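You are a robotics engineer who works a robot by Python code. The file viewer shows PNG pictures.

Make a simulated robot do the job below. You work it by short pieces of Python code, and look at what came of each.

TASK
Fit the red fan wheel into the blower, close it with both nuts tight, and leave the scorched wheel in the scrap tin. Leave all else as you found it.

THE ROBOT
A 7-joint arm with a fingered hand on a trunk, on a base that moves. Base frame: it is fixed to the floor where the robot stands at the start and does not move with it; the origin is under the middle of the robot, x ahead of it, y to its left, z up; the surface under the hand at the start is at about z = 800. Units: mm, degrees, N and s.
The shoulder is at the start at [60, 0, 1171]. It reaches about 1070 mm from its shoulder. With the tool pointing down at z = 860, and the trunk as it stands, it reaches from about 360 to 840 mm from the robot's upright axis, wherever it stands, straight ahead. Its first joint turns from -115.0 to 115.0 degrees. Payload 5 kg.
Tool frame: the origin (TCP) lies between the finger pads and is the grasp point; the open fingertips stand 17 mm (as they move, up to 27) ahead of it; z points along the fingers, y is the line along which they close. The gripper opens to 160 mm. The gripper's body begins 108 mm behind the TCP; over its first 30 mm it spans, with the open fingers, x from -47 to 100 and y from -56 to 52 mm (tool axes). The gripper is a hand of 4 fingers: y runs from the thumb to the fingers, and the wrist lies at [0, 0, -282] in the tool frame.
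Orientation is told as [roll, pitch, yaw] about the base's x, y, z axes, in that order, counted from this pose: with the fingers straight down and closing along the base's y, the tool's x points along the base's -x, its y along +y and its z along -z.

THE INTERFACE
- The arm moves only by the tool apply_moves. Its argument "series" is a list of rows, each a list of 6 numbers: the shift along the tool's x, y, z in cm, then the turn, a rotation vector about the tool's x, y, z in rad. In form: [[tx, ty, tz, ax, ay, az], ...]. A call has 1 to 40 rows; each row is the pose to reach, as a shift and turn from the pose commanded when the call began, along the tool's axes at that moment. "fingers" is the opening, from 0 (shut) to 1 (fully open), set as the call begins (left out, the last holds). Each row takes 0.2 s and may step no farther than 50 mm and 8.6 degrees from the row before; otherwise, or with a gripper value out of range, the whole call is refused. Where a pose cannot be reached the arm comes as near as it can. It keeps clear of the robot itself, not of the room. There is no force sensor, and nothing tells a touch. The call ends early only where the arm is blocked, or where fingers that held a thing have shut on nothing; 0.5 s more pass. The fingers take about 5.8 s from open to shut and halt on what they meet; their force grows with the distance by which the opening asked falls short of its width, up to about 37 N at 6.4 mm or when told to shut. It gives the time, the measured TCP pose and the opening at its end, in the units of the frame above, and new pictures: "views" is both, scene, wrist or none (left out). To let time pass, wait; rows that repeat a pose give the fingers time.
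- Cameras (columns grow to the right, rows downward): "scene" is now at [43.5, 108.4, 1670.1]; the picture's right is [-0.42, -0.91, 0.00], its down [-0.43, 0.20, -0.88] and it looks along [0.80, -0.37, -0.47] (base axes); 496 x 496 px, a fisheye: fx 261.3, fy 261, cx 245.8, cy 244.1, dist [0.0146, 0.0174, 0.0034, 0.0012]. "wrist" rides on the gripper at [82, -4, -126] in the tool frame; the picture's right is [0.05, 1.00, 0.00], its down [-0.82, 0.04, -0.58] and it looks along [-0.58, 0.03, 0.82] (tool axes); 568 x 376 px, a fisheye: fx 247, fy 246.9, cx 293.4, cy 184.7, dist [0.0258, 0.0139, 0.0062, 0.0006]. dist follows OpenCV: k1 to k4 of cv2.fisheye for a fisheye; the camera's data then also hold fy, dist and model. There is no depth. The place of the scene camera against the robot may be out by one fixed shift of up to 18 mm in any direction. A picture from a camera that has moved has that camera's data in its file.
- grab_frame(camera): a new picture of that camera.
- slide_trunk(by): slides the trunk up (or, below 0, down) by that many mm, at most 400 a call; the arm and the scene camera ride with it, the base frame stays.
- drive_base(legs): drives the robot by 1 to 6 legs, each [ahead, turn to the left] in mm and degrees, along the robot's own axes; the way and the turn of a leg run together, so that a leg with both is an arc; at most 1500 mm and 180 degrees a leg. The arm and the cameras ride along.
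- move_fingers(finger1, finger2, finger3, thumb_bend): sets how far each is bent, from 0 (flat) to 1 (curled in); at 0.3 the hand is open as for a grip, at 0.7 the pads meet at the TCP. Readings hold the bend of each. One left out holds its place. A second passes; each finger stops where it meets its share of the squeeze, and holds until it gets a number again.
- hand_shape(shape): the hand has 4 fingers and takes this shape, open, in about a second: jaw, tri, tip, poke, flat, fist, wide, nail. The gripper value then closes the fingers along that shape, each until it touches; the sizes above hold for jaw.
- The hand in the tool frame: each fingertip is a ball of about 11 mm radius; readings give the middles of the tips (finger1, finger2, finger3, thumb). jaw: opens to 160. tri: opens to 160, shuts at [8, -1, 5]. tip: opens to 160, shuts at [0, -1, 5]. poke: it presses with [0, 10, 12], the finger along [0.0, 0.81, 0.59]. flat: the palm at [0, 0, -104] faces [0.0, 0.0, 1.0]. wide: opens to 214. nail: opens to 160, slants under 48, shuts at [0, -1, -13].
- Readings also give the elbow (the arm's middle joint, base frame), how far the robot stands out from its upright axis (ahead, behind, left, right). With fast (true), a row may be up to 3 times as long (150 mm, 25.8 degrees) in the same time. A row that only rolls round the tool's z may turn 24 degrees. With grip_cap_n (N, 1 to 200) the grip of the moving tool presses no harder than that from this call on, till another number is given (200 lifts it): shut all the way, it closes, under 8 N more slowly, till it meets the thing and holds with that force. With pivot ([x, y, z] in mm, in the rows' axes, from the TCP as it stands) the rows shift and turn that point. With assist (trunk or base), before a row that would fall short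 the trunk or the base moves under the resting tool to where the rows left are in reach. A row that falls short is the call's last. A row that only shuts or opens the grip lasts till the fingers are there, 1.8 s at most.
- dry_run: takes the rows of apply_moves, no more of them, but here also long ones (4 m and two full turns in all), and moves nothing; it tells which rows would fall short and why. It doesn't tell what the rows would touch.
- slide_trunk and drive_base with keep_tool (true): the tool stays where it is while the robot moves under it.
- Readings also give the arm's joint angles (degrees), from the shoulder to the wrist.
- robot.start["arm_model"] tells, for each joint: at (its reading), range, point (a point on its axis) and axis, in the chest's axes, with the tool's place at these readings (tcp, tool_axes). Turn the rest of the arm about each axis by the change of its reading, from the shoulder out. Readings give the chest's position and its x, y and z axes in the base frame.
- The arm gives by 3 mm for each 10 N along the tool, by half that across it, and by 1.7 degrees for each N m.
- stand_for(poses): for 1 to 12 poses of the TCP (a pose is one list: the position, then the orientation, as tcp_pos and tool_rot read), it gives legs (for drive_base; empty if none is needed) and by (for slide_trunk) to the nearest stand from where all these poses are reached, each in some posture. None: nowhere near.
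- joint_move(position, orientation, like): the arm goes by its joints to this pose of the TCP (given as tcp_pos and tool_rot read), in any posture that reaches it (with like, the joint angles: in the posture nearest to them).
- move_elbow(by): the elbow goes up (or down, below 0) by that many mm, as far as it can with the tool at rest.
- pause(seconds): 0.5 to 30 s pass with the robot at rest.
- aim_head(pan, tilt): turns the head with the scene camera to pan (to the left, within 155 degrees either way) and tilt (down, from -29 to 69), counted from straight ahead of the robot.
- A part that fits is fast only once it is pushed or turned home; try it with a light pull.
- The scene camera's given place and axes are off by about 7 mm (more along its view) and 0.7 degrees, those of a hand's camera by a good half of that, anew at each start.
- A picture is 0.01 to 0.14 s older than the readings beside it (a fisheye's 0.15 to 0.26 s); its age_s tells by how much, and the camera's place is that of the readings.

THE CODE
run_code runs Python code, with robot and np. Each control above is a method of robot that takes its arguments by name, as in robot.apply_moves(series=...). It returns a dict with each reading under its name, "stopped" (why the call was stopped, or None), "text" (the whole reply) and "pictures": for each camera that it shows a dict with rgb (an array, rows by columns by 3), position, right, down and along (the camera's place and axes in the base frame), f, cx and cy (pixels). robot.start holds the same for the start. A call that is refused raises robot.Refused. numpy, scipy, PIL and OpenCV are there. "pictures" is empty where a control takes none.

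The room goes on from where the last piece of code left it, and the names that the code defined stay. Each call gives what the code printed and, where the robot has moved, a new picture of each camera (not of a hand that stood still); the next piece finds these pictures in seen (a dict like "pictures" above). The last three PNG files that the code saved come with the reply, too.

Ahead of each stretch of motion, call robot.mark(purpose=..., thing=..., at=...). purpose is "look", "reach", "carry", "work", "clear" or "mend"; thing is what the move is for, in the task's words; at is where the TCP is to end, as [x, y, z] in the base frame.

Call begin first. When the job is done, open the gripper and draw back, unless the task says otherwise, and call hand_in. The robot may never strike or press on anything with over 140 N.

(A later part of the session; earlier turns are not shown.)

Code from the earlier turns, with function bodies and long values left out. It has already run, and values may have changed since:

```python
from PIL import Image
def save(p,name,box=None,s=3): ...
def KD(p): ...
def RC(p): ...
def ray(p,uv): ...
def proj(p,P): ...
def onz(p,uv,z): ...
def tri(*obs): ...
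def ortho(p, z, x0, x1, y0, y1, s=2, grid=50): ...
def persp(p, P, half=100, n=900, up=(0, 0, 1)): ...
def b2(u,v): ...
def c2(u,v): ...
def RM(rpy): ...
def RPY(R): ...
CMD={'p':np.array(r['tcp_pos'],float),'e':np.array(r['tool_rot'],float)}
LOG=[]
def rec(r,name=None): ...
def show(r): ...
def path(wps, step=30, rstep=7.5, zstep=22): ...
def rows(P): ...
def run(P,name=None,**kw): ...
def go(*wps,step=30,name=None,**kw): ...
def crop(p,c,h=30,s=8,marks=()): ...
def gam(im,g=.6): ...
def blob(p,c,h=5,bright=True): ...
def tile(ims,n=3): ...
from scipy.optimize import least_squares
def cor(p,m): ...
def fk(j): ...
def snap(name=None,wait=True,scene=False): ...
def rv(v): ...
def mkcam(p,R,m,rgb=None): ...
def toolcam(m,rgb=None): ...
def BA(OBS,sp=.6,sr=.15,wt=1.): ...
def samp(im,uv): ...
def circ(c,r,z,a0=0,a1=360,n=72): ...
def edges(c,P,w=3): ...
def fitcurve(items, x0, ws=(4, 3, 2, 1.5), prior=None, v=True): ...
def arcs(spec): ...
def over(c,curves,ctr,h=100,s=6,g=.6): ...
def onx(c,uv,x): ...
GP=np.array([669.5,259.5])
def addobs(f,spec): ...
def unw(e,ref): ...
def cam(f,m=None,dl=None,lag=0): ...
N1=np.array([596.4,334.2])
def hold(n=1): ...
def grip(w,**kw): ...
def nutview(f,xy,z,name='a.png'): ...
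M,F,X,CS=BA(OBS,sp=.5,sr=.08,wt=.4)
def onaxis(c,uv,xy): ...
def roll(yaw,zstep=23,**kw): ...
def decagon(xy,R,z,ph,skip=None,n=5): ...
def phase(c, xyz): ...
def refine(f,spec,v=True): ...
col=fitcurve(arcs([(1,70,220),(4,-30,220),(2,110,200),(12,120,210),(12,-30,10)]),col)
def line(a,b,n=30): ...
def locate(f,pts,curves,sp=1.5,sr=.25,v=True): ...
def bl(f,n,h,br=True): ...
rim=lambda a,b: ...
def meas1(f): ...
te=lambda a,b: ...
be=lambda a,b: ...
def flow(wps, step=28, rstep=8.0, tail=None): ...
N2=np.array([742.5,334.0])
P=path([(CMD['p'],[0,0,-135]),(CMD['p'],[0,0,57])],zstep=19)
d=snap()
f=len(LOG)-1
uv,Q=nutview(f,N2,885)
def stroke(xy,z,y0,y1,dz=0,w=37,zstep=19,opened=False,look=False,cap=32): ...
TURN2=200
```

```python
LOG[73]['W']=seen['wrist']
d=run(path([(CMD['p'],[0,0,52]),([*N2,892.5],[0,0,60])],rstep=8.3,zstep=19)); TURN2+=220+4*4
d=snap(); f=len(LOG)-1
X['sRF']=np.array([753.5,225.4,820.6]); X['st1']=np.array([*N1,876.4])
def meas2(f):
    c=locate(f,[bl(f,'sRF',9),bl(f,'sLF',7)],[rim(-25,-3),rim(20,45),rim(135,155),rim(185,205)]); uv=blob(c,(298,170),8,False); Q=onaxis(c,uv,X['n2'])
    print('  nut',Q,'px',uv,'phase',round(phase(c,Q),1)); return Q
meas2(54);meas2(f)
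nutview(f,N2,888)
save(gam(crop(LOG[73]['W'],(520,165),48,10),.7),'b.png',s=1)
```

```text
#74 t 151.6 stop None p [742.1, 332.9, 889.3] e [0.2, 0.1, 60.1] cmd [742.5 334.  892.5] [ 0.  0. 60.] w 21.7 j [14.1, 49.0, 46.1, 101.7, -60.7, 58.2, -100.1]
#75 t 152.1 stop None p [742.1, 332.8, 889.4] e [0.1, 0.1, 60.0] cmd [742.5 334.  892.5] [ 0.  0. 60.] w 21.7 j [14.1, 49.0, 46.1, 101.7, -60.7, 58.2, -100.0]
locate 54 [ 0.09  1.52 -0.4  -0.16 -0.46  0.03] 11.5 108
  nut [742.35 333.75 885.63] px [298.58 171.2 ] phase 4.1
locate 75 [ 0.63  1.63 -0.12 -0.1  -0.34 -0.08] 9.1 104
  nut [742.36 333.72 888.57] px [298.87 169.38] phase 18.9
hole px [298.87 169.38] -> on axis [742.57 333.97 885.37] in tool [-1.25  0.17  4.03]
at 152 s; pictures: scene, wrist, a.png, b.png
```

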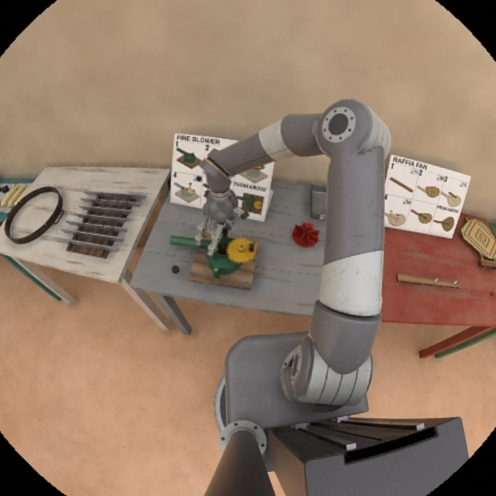

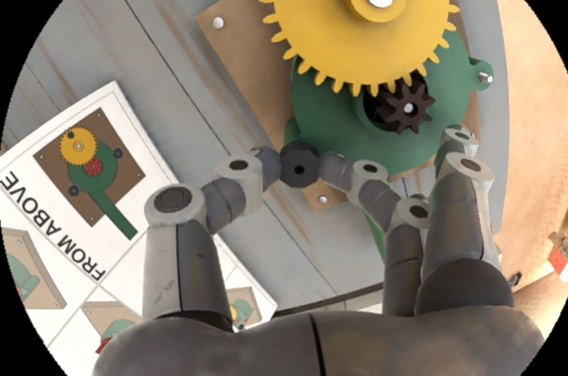

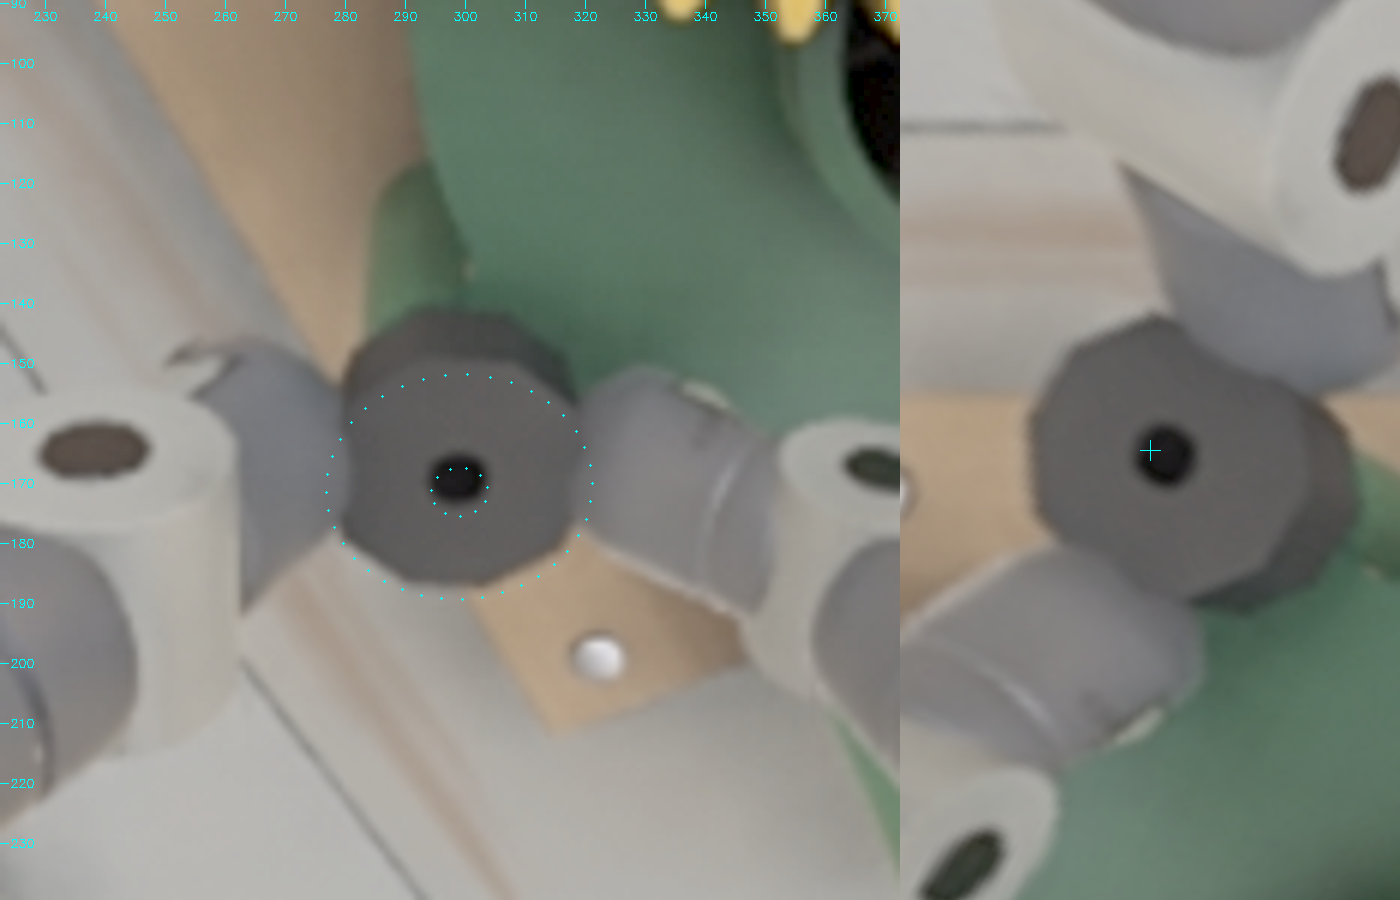

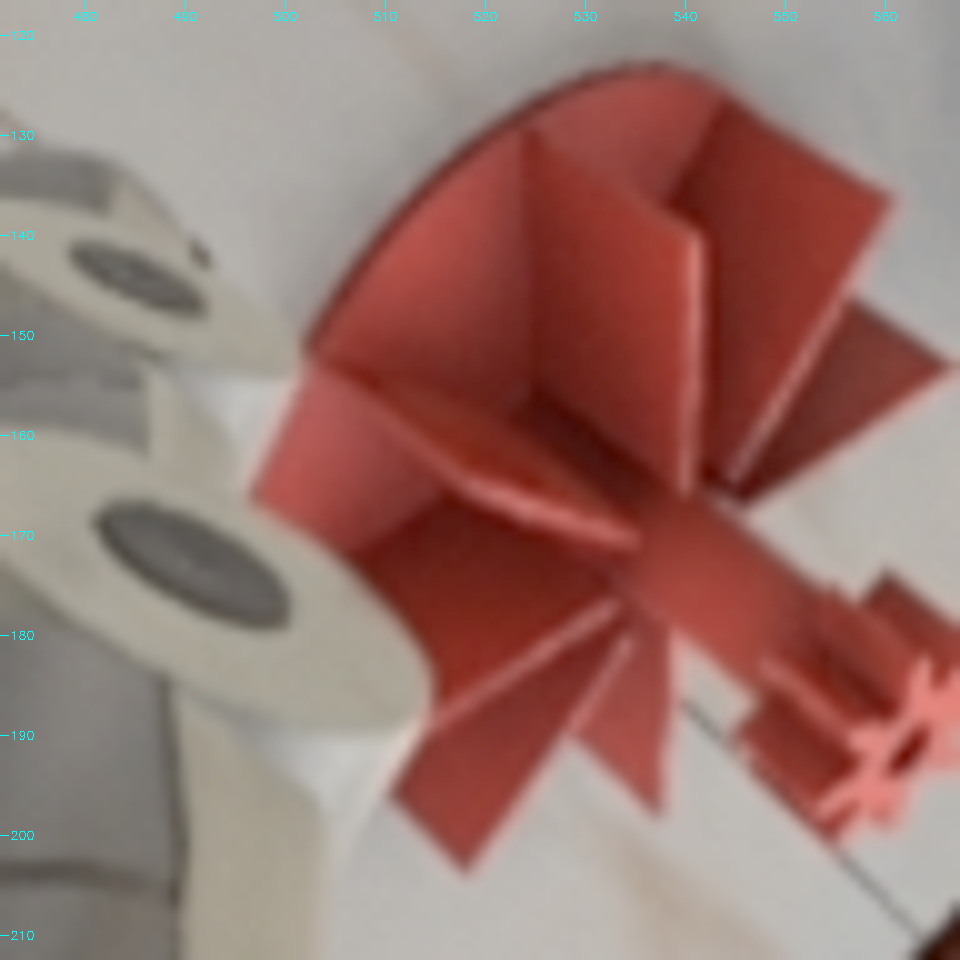

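```python
def stroke(xy,z,y0,y1,dz=0,w=37,zstep=19,opened=False,look=False,cap=32):
    if not opened: grip(w)
    s=np.sign(y0-CMD['e'][2])
    d=run(path([([*xy,z],[0,0,CMD['e'][2]+8*s]),([*xy,z],[0,0,y0])],rstep=8.3,zstep=23)); assert not d['r']['stopped']
    d=grip(0,grip_cap_n=cap); assert 20<d['w']<30
    s=np.sign(y1-y0)
    if dz: d=run(path([(CMD['p'],[0,0,y1-8*s]),([*xy,z+dz],[0,0,y1])],rstep=8.3,zstep=zstep),views='wrist')
    else: d=run(path([(CMD['p'],[0,0,y1])],zstep=zstep),views='wrist')
    assert not d['r']['stopped']
    return snap() if look else d
d=stroke(N2,888,-143,58,dz=4.5,look=True,cap=25); TURN2+=200; f=len(LOG)-1
meas2(f); nutview(f,N2,892)
```

```text
#76 t 153.6 stop None p [742.2, 333.1, 893.2] e [0.1, 0.1, 60.0] cmd [742.5 334.  892.5] [ 0.  0. 60.] w 36.4 j [14.2, 48.7, 46.1, 101.6, -60.5, 58.5, -100.3]
  tips [[-0.2, 29.3, 6.3], [-0.2, -31.2, 4.1]]
#77 t 156.1 stop None p [742.1, 331.5, 889.3] e [-0.1, -0.2, -143.5] cmd [742.5 334.  888. ] [   0.    0. -143.] w 35.8 j [-14.0, 39.0, 7.7, 101.6, -19.6, 46.6, 79.4]
#78 t 158.0 stop None p [741.5, 334.3, 889.2] e [0.0, -0.1, -143.0] cmd [742.5 334.  888. ] [   0.    0. -143.] w 22.8 j [-14.0, 39.1, 7.8, 101.7, -19.7, 46.5, 79.2]
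  tips [[-0.3, 20.6, 6.7], [0.0, -24.2, 3.4]]
#79 t 161.2 stop None p [743.5, 332.8, 892.3] e [0.0, 0.0, 58.1] cmd [742.5 334.  892.5] [ 0.  0. 58.] w 22.5 j [14.0, 48.4, 45.8, 101.7, -60.1, 58.2, -98.6]
#80 t 161.7 stop None p [743.3, 333.0, 892.3] e [0.0, 0.0, 58.1] cmd [742.5 334.  892.5] [ 0.  0. 58.] w 22.5 j [14.0, 48.4, 45.7, 101.7, -60.0, 58.2, -98.5]
locate 80 [ 0.06 -0.3   1.25 -0.11 -0.38 -0.22] 9.0 114
  nut [743.22 333.3  891.79] px [299.47 170.19] phase 12.0
hole px [299.47 170.19] -> on axis [743.19 333.67 890.42] in tool [-0.51  0.45  1.88]
at 162 s; pictures: scene, wrist, a.png
```

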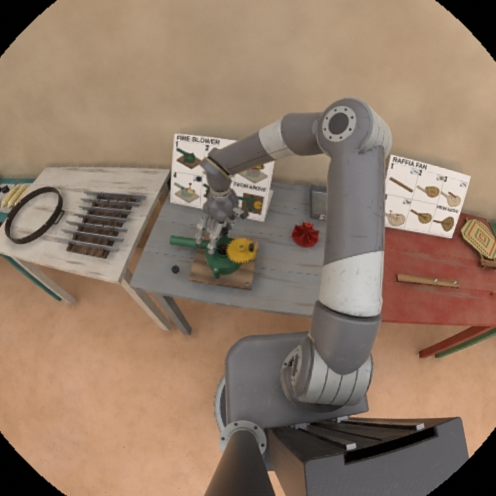

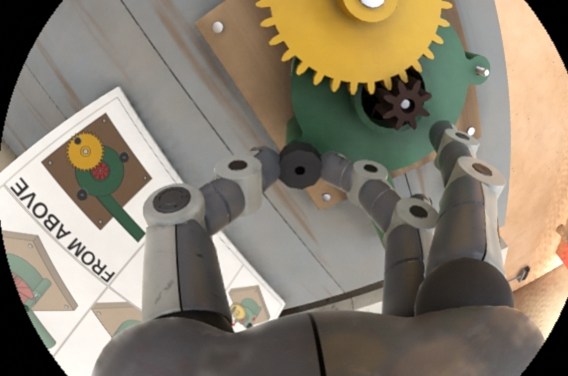

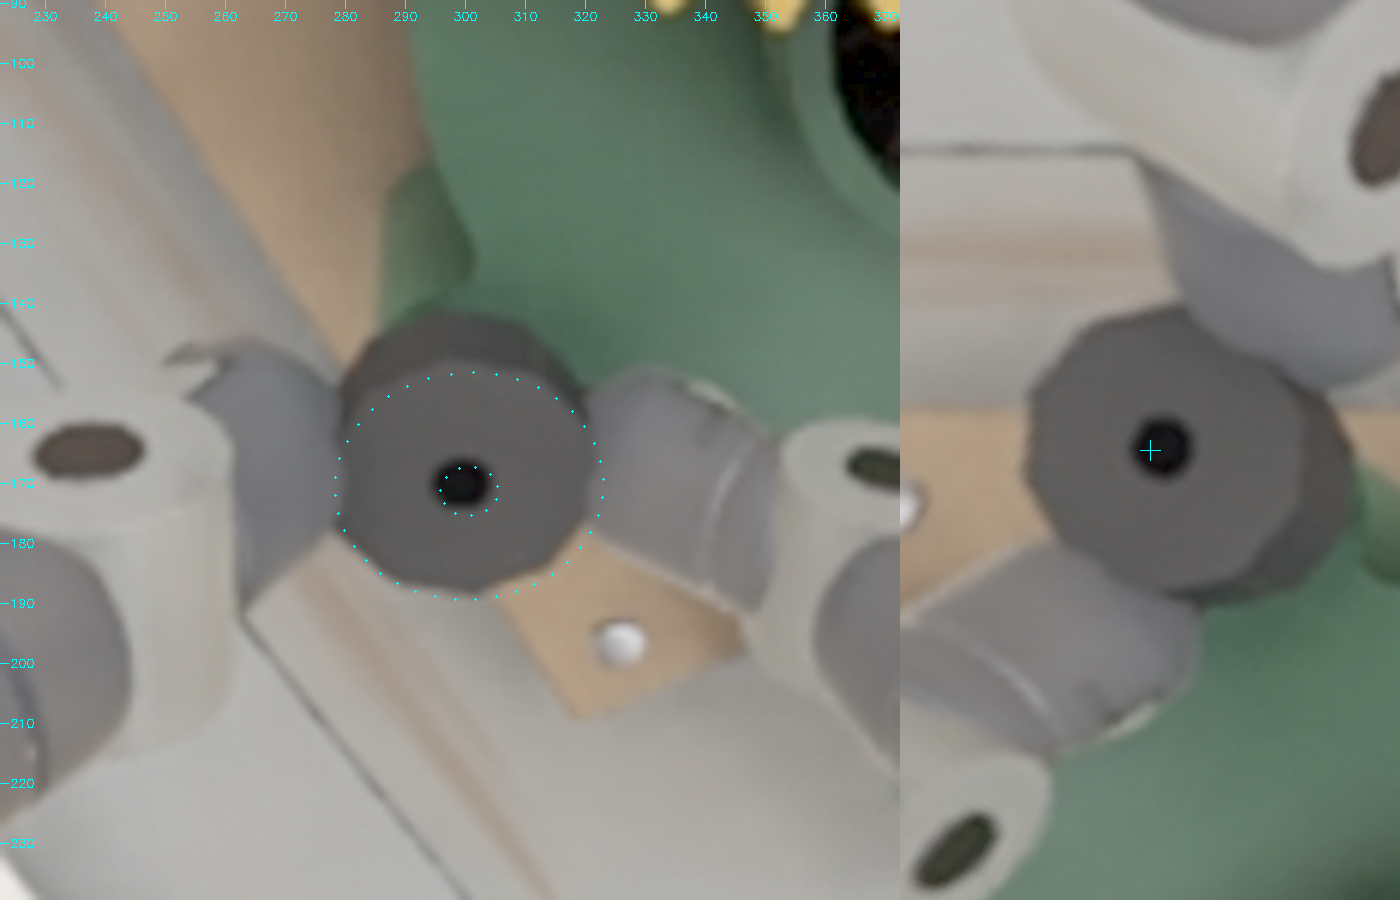

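```python
robot.mark(purpose="carry",thing="far nut",at=[824,340,818])
d=go(([*N2,903],[0,0,58],5),([*N2,927],[0,0,45],12))
d=snap(); FS2=len(LOG)-1
P=flow([([790,338,925],[0,0,12]),([822,340,885],[0,0,0]),([824,340,835],[0,0,0],20)])
print(len(P),robot.dry_run(series=rows(P))['text'])
d=run(P+[(np.array([824,340,z]),np.zeros(3)) for z in (827,822,818.5)])
d=snap(); print(blob(d['W'],(298,168),8,False))
c=cam(FS2); Image.fromarray(over(c,[np.array([[*N2,z] for z in (866.5,876.4)])],(298,150),50,8,.5)).save('a.png')
ims=[]
for f in (4,27,80): ims.append(gam(ortho(CS[f],893,610,730,230,350,4,0)[:480,:480]))
Image.fromarray(tile(ims)).save('b.png')
```

```text
#81 t 163.2 stop None p [742.3, 333.3, 925.4] e [-0.2, -0.1, 45.0] cmd [742.5 334.  927. ] [ 0.  0. 45.] w 22.5 j [14.0, 44.3, 45.8, 101.7, -56.0, 60.1, -89.2]
#82 t 163.7 stop None p [742.8, 333.5, 925.5] e [0.0, -0.2, 45.2] cmd [742.5 334.  927. ] [ 0.  0. 45.] w 22.5 j [14.0, 44.3, 45.8, 101.6, -56.0, 60.2, -89.4]
10 every row is in reach
fingertips at the last pose, as now bent (base frame): [[794.0, 434.0, 830.0], [824.0, 360.0, 829.0], [854.0, 435.0, 830.0], [824.0, 316.0, 832.0]]
#83 t 166.5 stop None p [823.6, 339.6, 817.7] e [-0.2, -0.2, 0.1] cmd [824.  340.  818.5] [0. 0. 0.] w 22.5 j [4.7, 58.9, 32.2, 84.7, -53.4, 55.6, -51.0]
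#84 t 167.0 stop None p [823.5, 339.4, 818.0] e [-0.1, -0.3, 0.1] cmd [824.  340.  818.5] [0. 0. 0.] w 22.5 j [4.7, 58.9, 32.2, 84.7, -53.4, 55.5, -51.0]
[299.39 170.3 ]
at 167 s; pictures: scene, wrist, a.png, b.png
```

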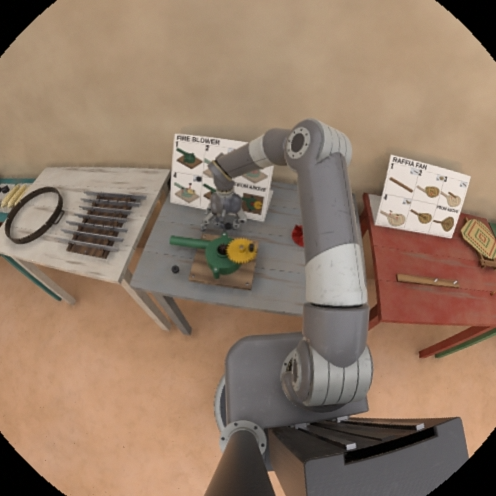

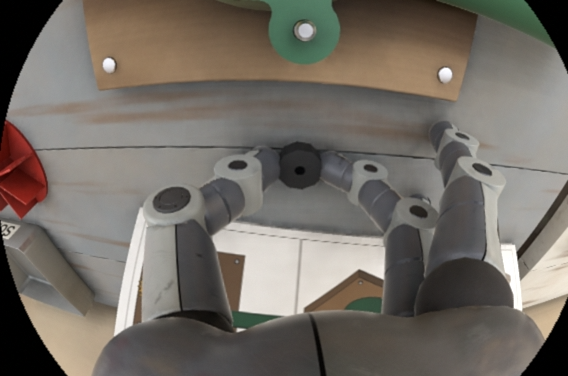

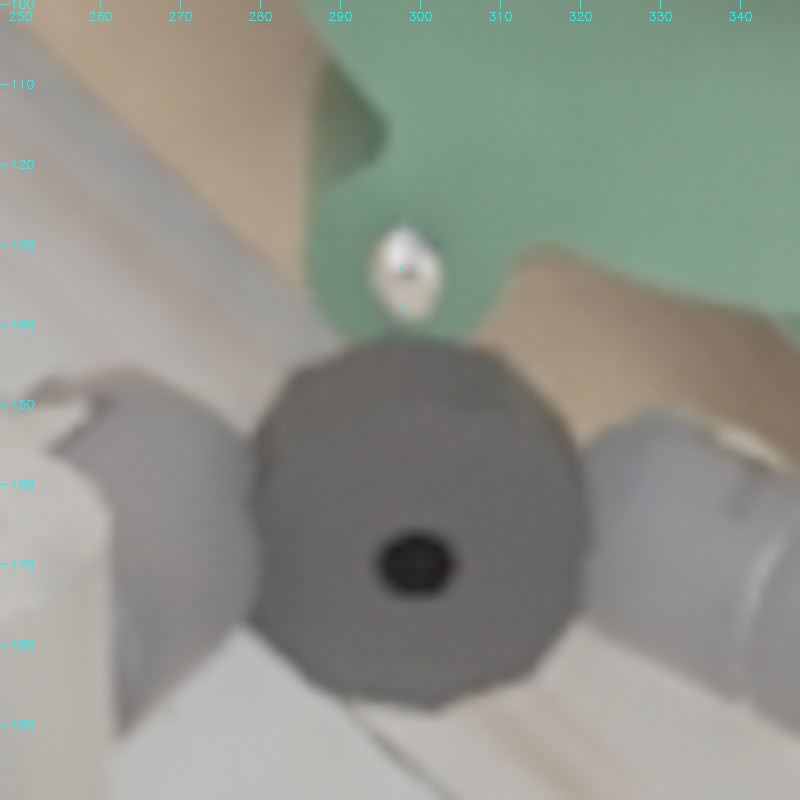

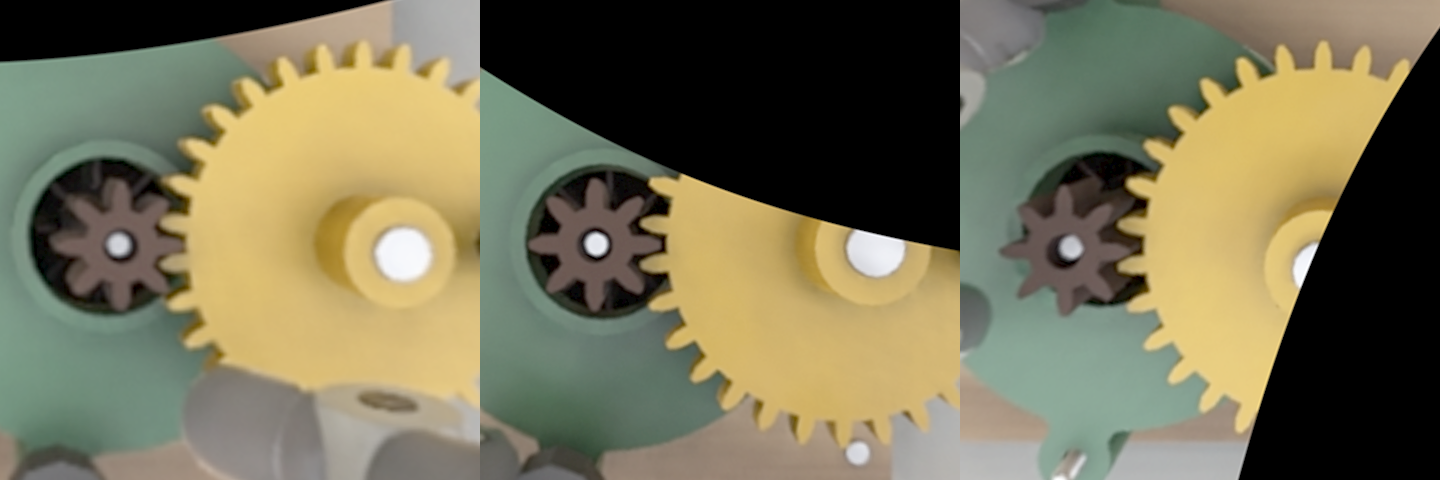

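```python
robot.mark(purpose="clear",thing="far nut",at=[800,335,950])
grip(40); d=snap(); FN2=len(LOG)-1; print(blob(d['W'],(298,168),8,False))
d=run(flow([([824,340,860],[0,0,0]),([790,335,950],[0,0,-25])]))
robot.mark(purpose="reach",thing="blower cover",at=[669,315,885])
r=robot.hand_shape(shape='tri'); print(r['fingertips'])
CG=np.array([669.3,315.0])
P=flow([([700,320,950],[0,0,-75],14),([*CG,925],[0,0,-90],8)],rstep=6)
print(len(P),robot.dry_run(series=rows(P))['text'])
d=run(P,fingers=64/160); d=snap(); f=len(LOG)-1; print(d['tips'])
c=cam(f); Image.fromarray(over(c,[np.array(list(X.values())),rim(0,360),circ(col[:2],25.5,col[3])],(298,130),130,4.0 and 4)).save('a.png')
```

```text
#85 t 168.5 stop None p [823.5, 339.4, 818.1] e [-0.1, -0.3, 0.1] cmd [824.  340.  818.5] [0. 0. 0.] w 41.2 j [4.7, 58.9, 32.2, 84.7, -53.4, 55.5, -51.0]
  tips [[-0.3, 31.2, 5.7], [0.2, -33.3, 3.7]]
#86 t 169.0 stop None p [823.5, 339.5, 818.1] e [-0.2, -0.3, 0.1] cmd [824.  340.  818.5] [0. 0. 0.] w 41.2 j [4.7, 58.9, 32.2, 84.7, -53.4, 55.6, -51.0]
[299.02 168.52]
#87 t 170.7 stop None p [790.8, 335.1, 953.8] e [-0.2, 0.0, -25.3] cmd [790. 335. 950.] [  0.   0. -25.] w 41.4 j [6.3, 42.5, 34.2, 91.9, -45.2, 63.7, -32.2]
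[[30.5, 89.6, 6.8], [-0.4, 87.7, 7.3], [-29.7, 123.8, -12.9], [-0.4, -89.9, 5.5]]
15 every row is in reach
fingertips at the last pose, as now bent (base frame): [[759.0, 344.0, 918.0], [757.0, 314.0, 918.0], [792.0, 284.0, 938.0], [579.0, 314.0, 920.0]]
#88 t 175.0 stop None p [669.0, 313.5, 926.0] e [0.1, -0.2, -90.2] cmd [669.3 315.  925. ] [  0.   0. -90.] w 64.1 j [-2.8, 29.4, 23.7, 115.6, -30.5, 45.0, 39.5]
#89 t 175.5 stop None p [669.0, 313.5, 926.0] e [0.1, -0.1, -90.1] cmd [669.3 315.  925. ] [  0.   0. -90.] w 64.1 j [-2.8, 29.4, 23.8, 115.6, -30.5, 45.0, 39.3]
[[ 29.6  41.4   6.4]
 [ -0.5  41.5   6.1]
 [-29.3 125.  -15. ]
 [  0.5 -44.4   3.8]]
at 176 s; pictures: scene, wrist, a.png
```

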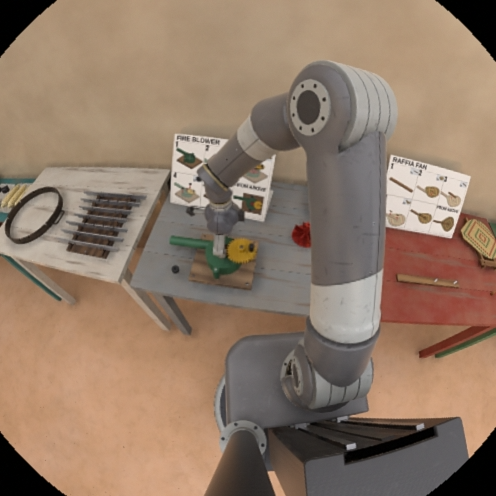

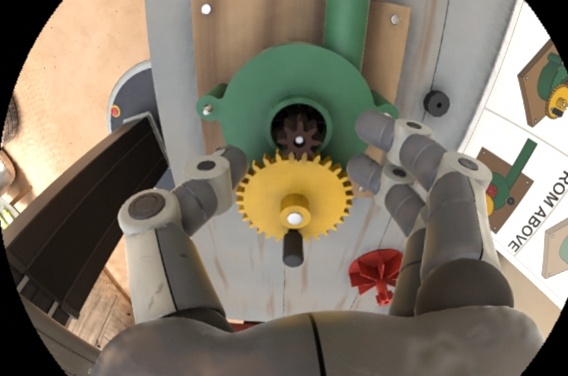

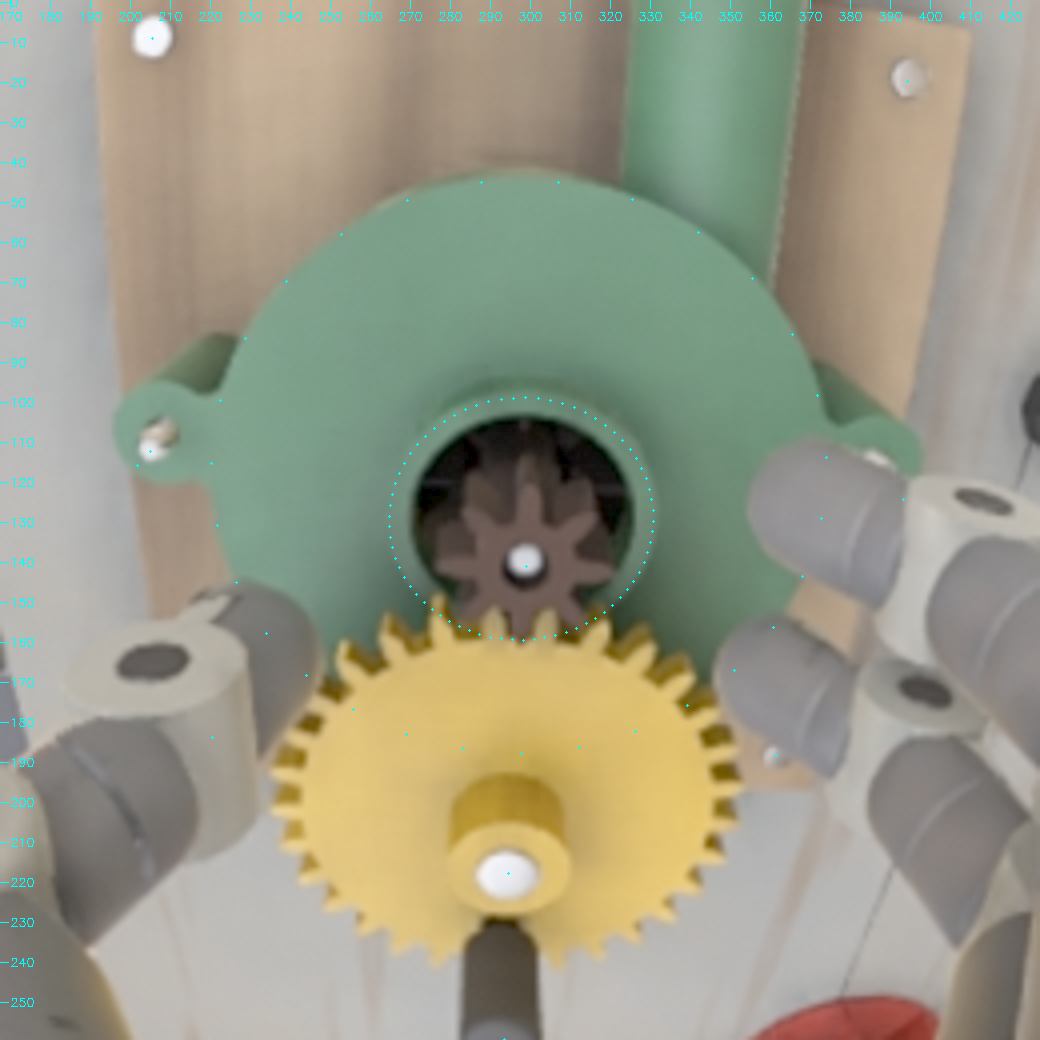

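```python
d=go(([*CG,895],[0,0,-90],10),([*CG,883.5],[0,0,-90],4))
d=grip(0,grip_cap_n=30)
d=snap(); f=len(LOG)-1; print(d['tips']); FC0=f
c=cam(f); Image.fromarray(over(c,[np.array(list(X.values())),rim(0,360),circ(col[:2],25.5,col[3])],(298,140),140,4)).save('a.png')
```

```text
#90 t 177.0 stop None p [668.8, 316.2, 885.1] e [0.2, 0.0, -90.2] cmd [669.3 315.  883.5] [  0.   0. -90.] w 63.9 j [-5.2, 34.0, 21.2, 115.6, -31.7, 39.5, 43.4]
#91 t 179.7 stop None p [668.7, 316.7, 884.8] e [0.0, -0.2, -90.2] cmd [669.3 315.  883.5] [  0.   0. -90.] w 40.9 j [-5.2, 34.0, 21.2, 115.5, -31.7, 39.7, 43.4]
  tips [[0.0, 32.6, 5.7], [0.0, -33.4, 2.4]]
#92 t 180.2 stop None p [668.7, 316.7, 884.8] e [0.1, -0.2, -90.2] cmd [669.3 315.  883.5] [  0.   0. -90.] w 40.9 j [-5.2, 34.0, 21.2, 115.5, -31.7, 39.7, 43.4]
[[ 29.9  21.9   4.9]
 [  0.   32.6   5.7]
 [-29.8  99.5   1.8]
 [  0.  -33.4   2.4]]
at 180 s; pictures: scene, wrist, a.png
```

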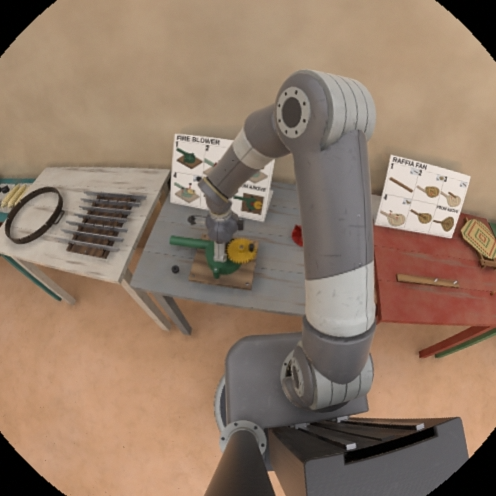

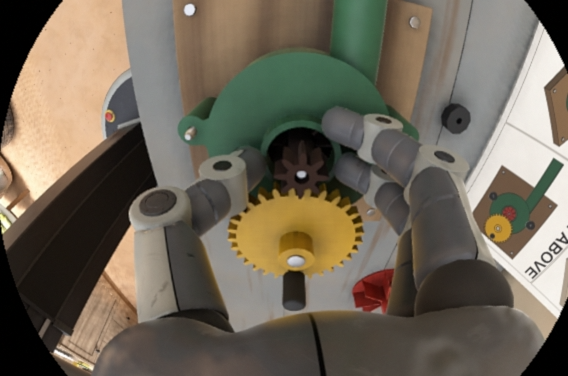

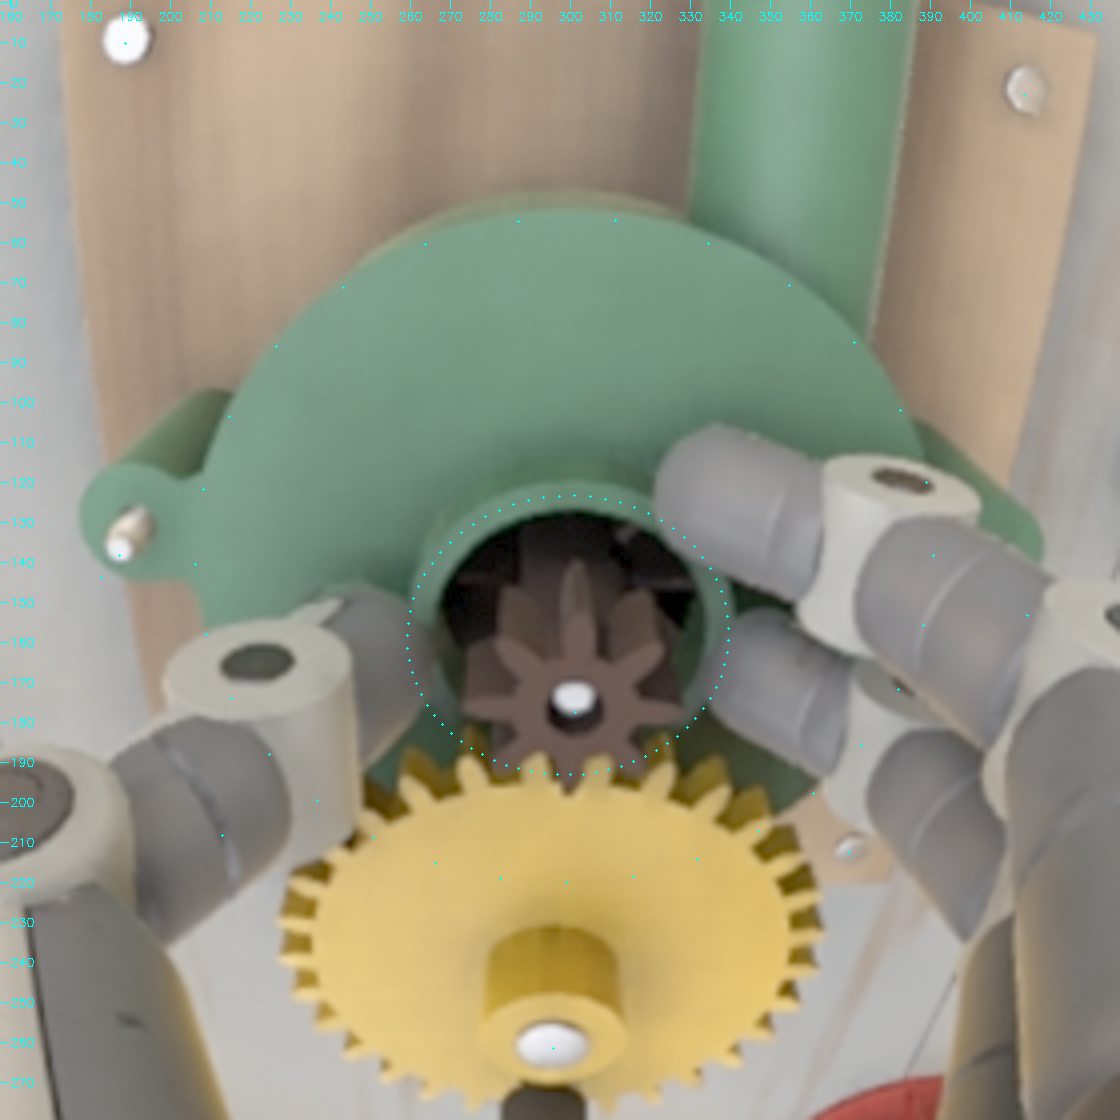

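```python
robot.mark(purpose="carry",thing="blower cover",at=[620,100,823])
d=go(([669.2,315.6,888],[0,0,-90],2.5),([669.2,315.8,903],[0,0,-90],4))
d=snap(); f=len(LOG)-1; print(d['tips']); FC1=f
c=cam(f); Image.fromarray(over(c,[np.array(list(X.values()))],(298,140),140,4)).save('a.png')
```

```text
#93 t 181.8 stop None p [670.6, 316.4, 903.0] e [0.2, -0.2, -90.3] cmd [669.2 315.8 903. ] [  0.   0. -90.] w 29.0 j [-4.6, 32.1, 22.0, 115.5, -31.0, 41.8, 41.8]
#94 t 182.3 stop None p [670.6, 316.5, 903.0] e [0.2, -0.1, -90.2] cmd [669.2 315.8 903. ] [  0.   0. -90.] w 29.0 j [-4.5, 32.1, 22.0, 115.5, -31.0, 41.8, 41.7]
[[ 29.3  15.6   4.1]
 [ -0.1  26.6   5.6]
 [-30.   94.6   3.6]
 [  0.1 -24.7   2.9]]
at 182 s; pictures: scene, wrist, a.png
```

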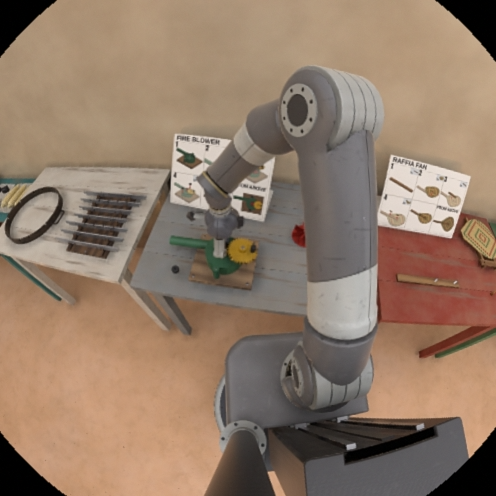

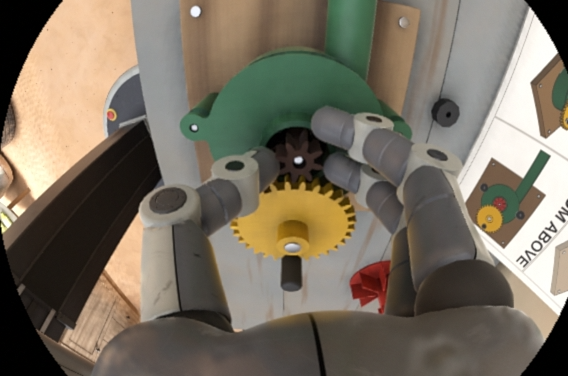

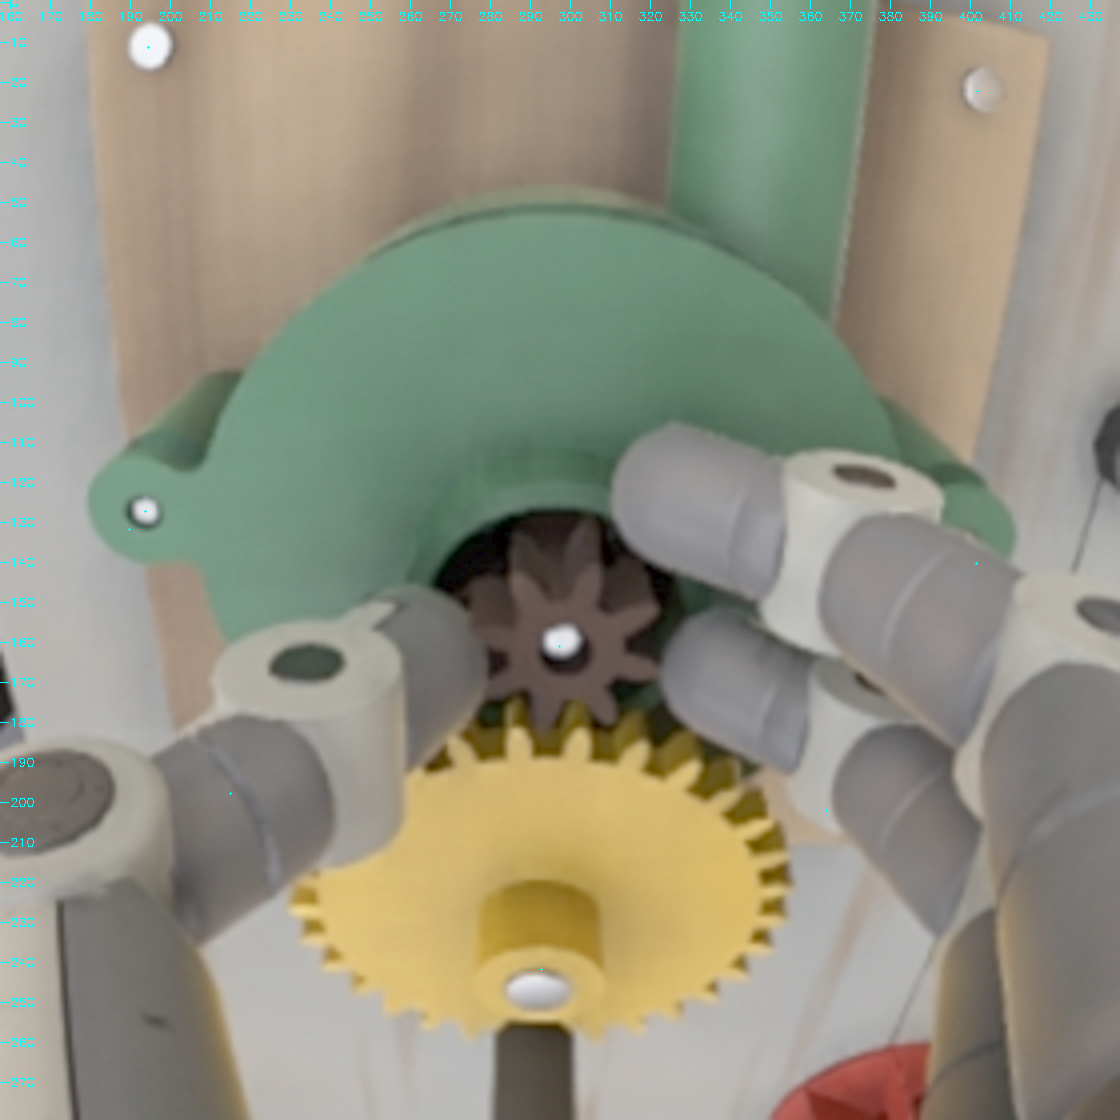

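```python
def locpts(f,pts,sp=1.,sr=.15):
    def res(x):
        c=cam(f,M,x); return np.concatenate([(proj(c,P)-uv)/.3 for P,uv in pts]+[x/np.array([sp]*3+[sr]*3)])
    s=least_squares(res,np.zeros(6),loss='soft_l1'); print('loc',f,s.x,round(s.cost,1)); CS[f]=cam(f,M,s.x); return CS[f]
c=locpts(94,[bl(94,'sL',8),(X['sLF'],(403.2,21.8))])
CO=np.array([669.4,321.1,866.5])
def xf(x,P): return (np.asarray(P)-CO)@rv(x[3:6]).T+CO+x[:3]
pts=[(X['pin'],(292,247)),([*N1,866.5],(193.2,127.3))]
s=least_squares(lambda x:np.concatenate([proj(c,xf(x,P))-uv for P,uv in pts]+[x[[0,1,4,5]]*.5]),np.zeros(6)); print(s.x,s.fun)
x=fitcurve([(c,lambda x:xf(x,rim(30,155))),(c,lambda x:xf(x,circ(col[:2],col[2],col[3],75,160,20))),(c,lambda x:xf(x,circ(N1,11,866.5,120,280,20))),(c,lambda x:xf(x,circ(N2,11,866.5,-20,50,12)))],s.x,prior=lambda x:np.concatenate([proj(c,xf(x,P))-uv for P,uv in pts]*4))
Image.fromarray(over(c,[xf(x,rim(0,360)),xf(x,circ(col[:2],col[2],col[3])),xf(x,circ(col[:2],25,col[3])),xf(x,circ(GP,50.5,893))],(298,150),130,5)).save('a.png')
print('tips',c['tp']+LOG[94]['tips']@c['tR'].T, 'collar top centre',xf(x,[*col[:2],col[3]]))
c=locpts(92,[bl(92,'sL',8),(X['sLF'],(414,21.8))])
print('tips',c['tp']+LOG[92]['tips']@c['tR'].T)
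Image.fromarray(over(c,[circ(col[:2],col[2],col[3]),circ(col[:2],25,col[3]),circ(col[:2],25,866.5),circ(GP,50.5,893),circ(GP,50.5,885)],(298,170),80,7)).save('b.png')
Image.fromarray(gam(persp(cam(46),[660,320,870],60,900),.5)).save('c.png')
```

```text
loc 94 [-0.68 -0.43 -0.84 -0.04  0.04 -0.09] 1.0
[-0.42 -0.03  9.4   8.64 -0.32 -0.51] [ 0.08 -0.   -0.01  0.   -0.21 -0.02 -0.16 -0.26]
[-0.85 -0.1   7.81  6.   -0.12  0.07] med 0.19 96
tips [[685.68 345.29 898.03]
 [696.53 315.83 896.63]
 [764.38 285.59 898.9 ]
 [645.23 316.29 899.19]] collar top centre [668.27 319.38 887.4 ]
loc 92 [-0.23 -0.96  0.16 -0.01  0.02 -0.1 ] 0.7
tips [[690.53 345.51 879.99]
 [701.07 315.55 879.31]
 [767.81 285.42 883.42]
 [635.07 315.9  882.52]]
at 182 s; pictures: a.png, b.png, c.png
```

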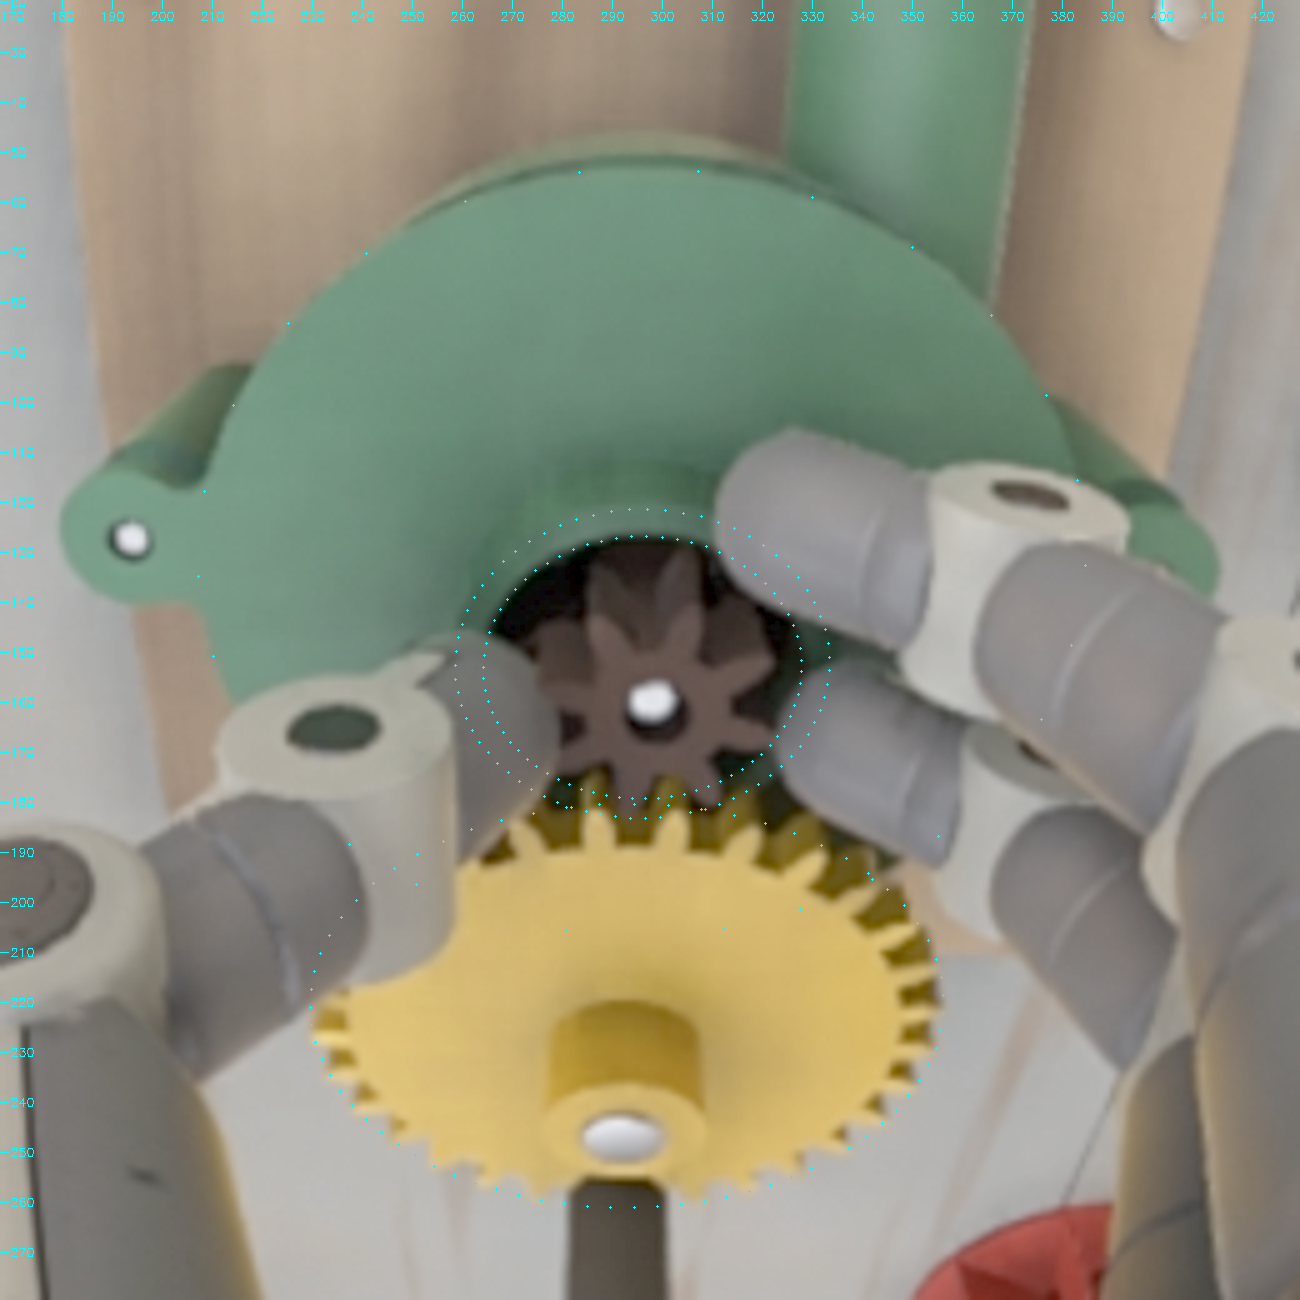

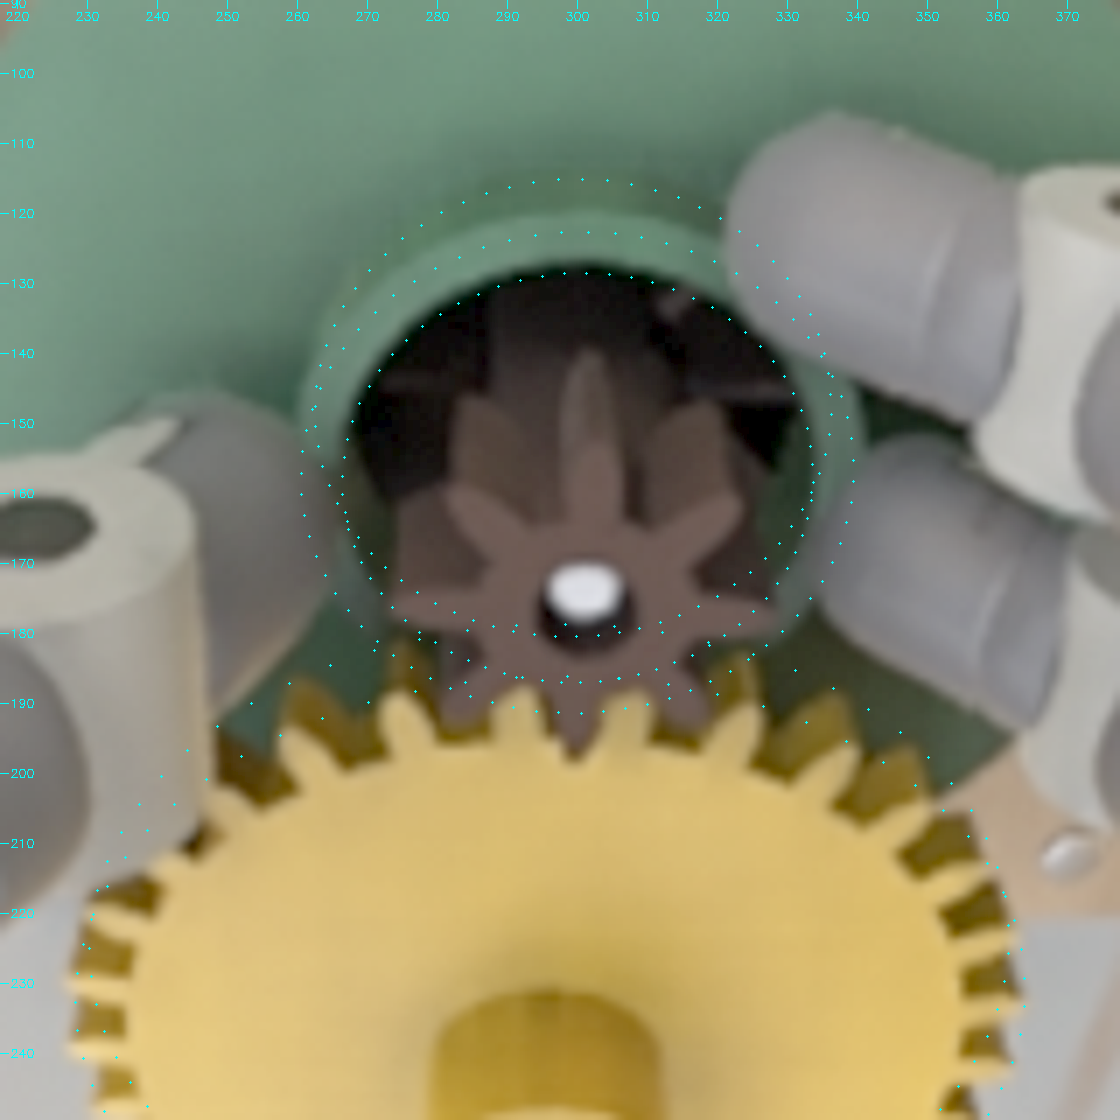

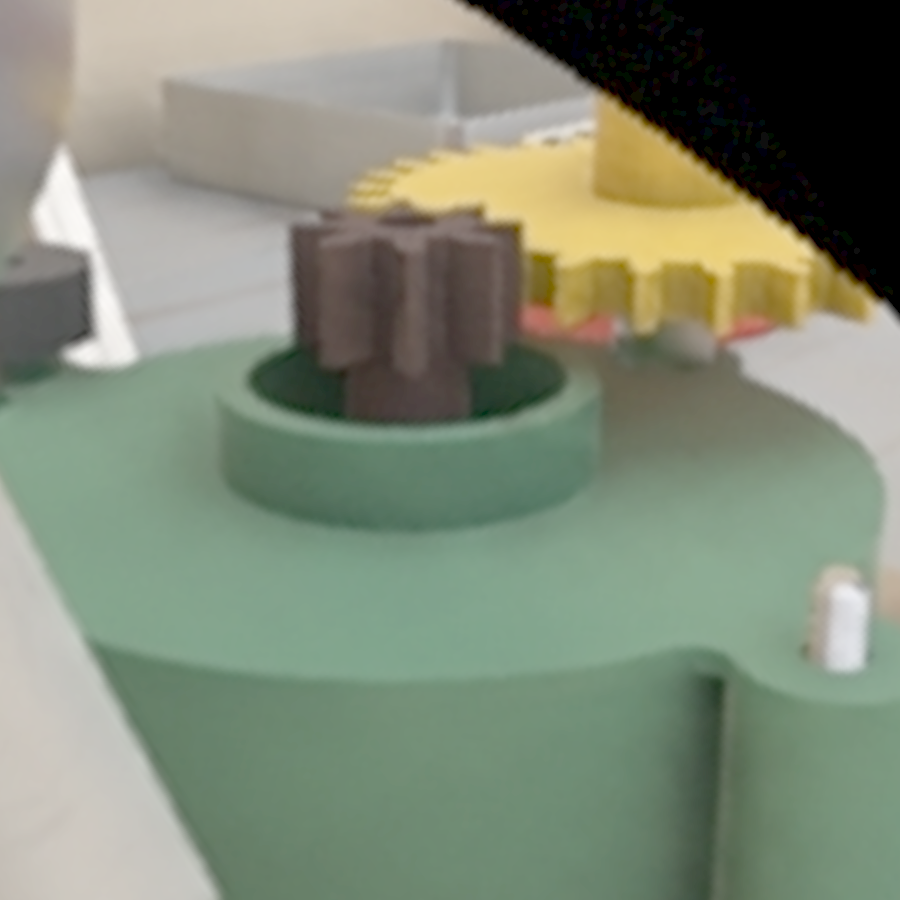

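```python
robot.mark(purpose="mend",thing="blower cover",at=[669,259,893])
d=grip(70); d=snap(); f=len(LOG)-1
c=cam(f); Image.fromarray(over(c,[np.array(list(X.values()))],(298,140),140,4)).save('a.png')
```

```text
#95 t 183.3 stop None p [670.3, 316.1, 903.5] e [0.1, -0.3, -90.1] cmd [669.2 315.8 903. ] [  0.   0. -90.] w 69.6 j [-4.5, 32.0, 22.1, 115.3, -31.0, 42.2, 41.4]
  tips [[-0.3, 44.8, 5.6], [0.2, -47.5, 4.4]]
#96 t 183.8 stop None p [670.3, 316.0, 903.4] e [0.1, -0.3, -90.1] cmd [669.2 315.8 903. ] [  0.   0. -90.] w 70.1 j [-4.4, 32.0, 22.1, 115.3, -31.0, 42.2, 41.4]
at 184 s; pictures: scene, wrist, a.png
```

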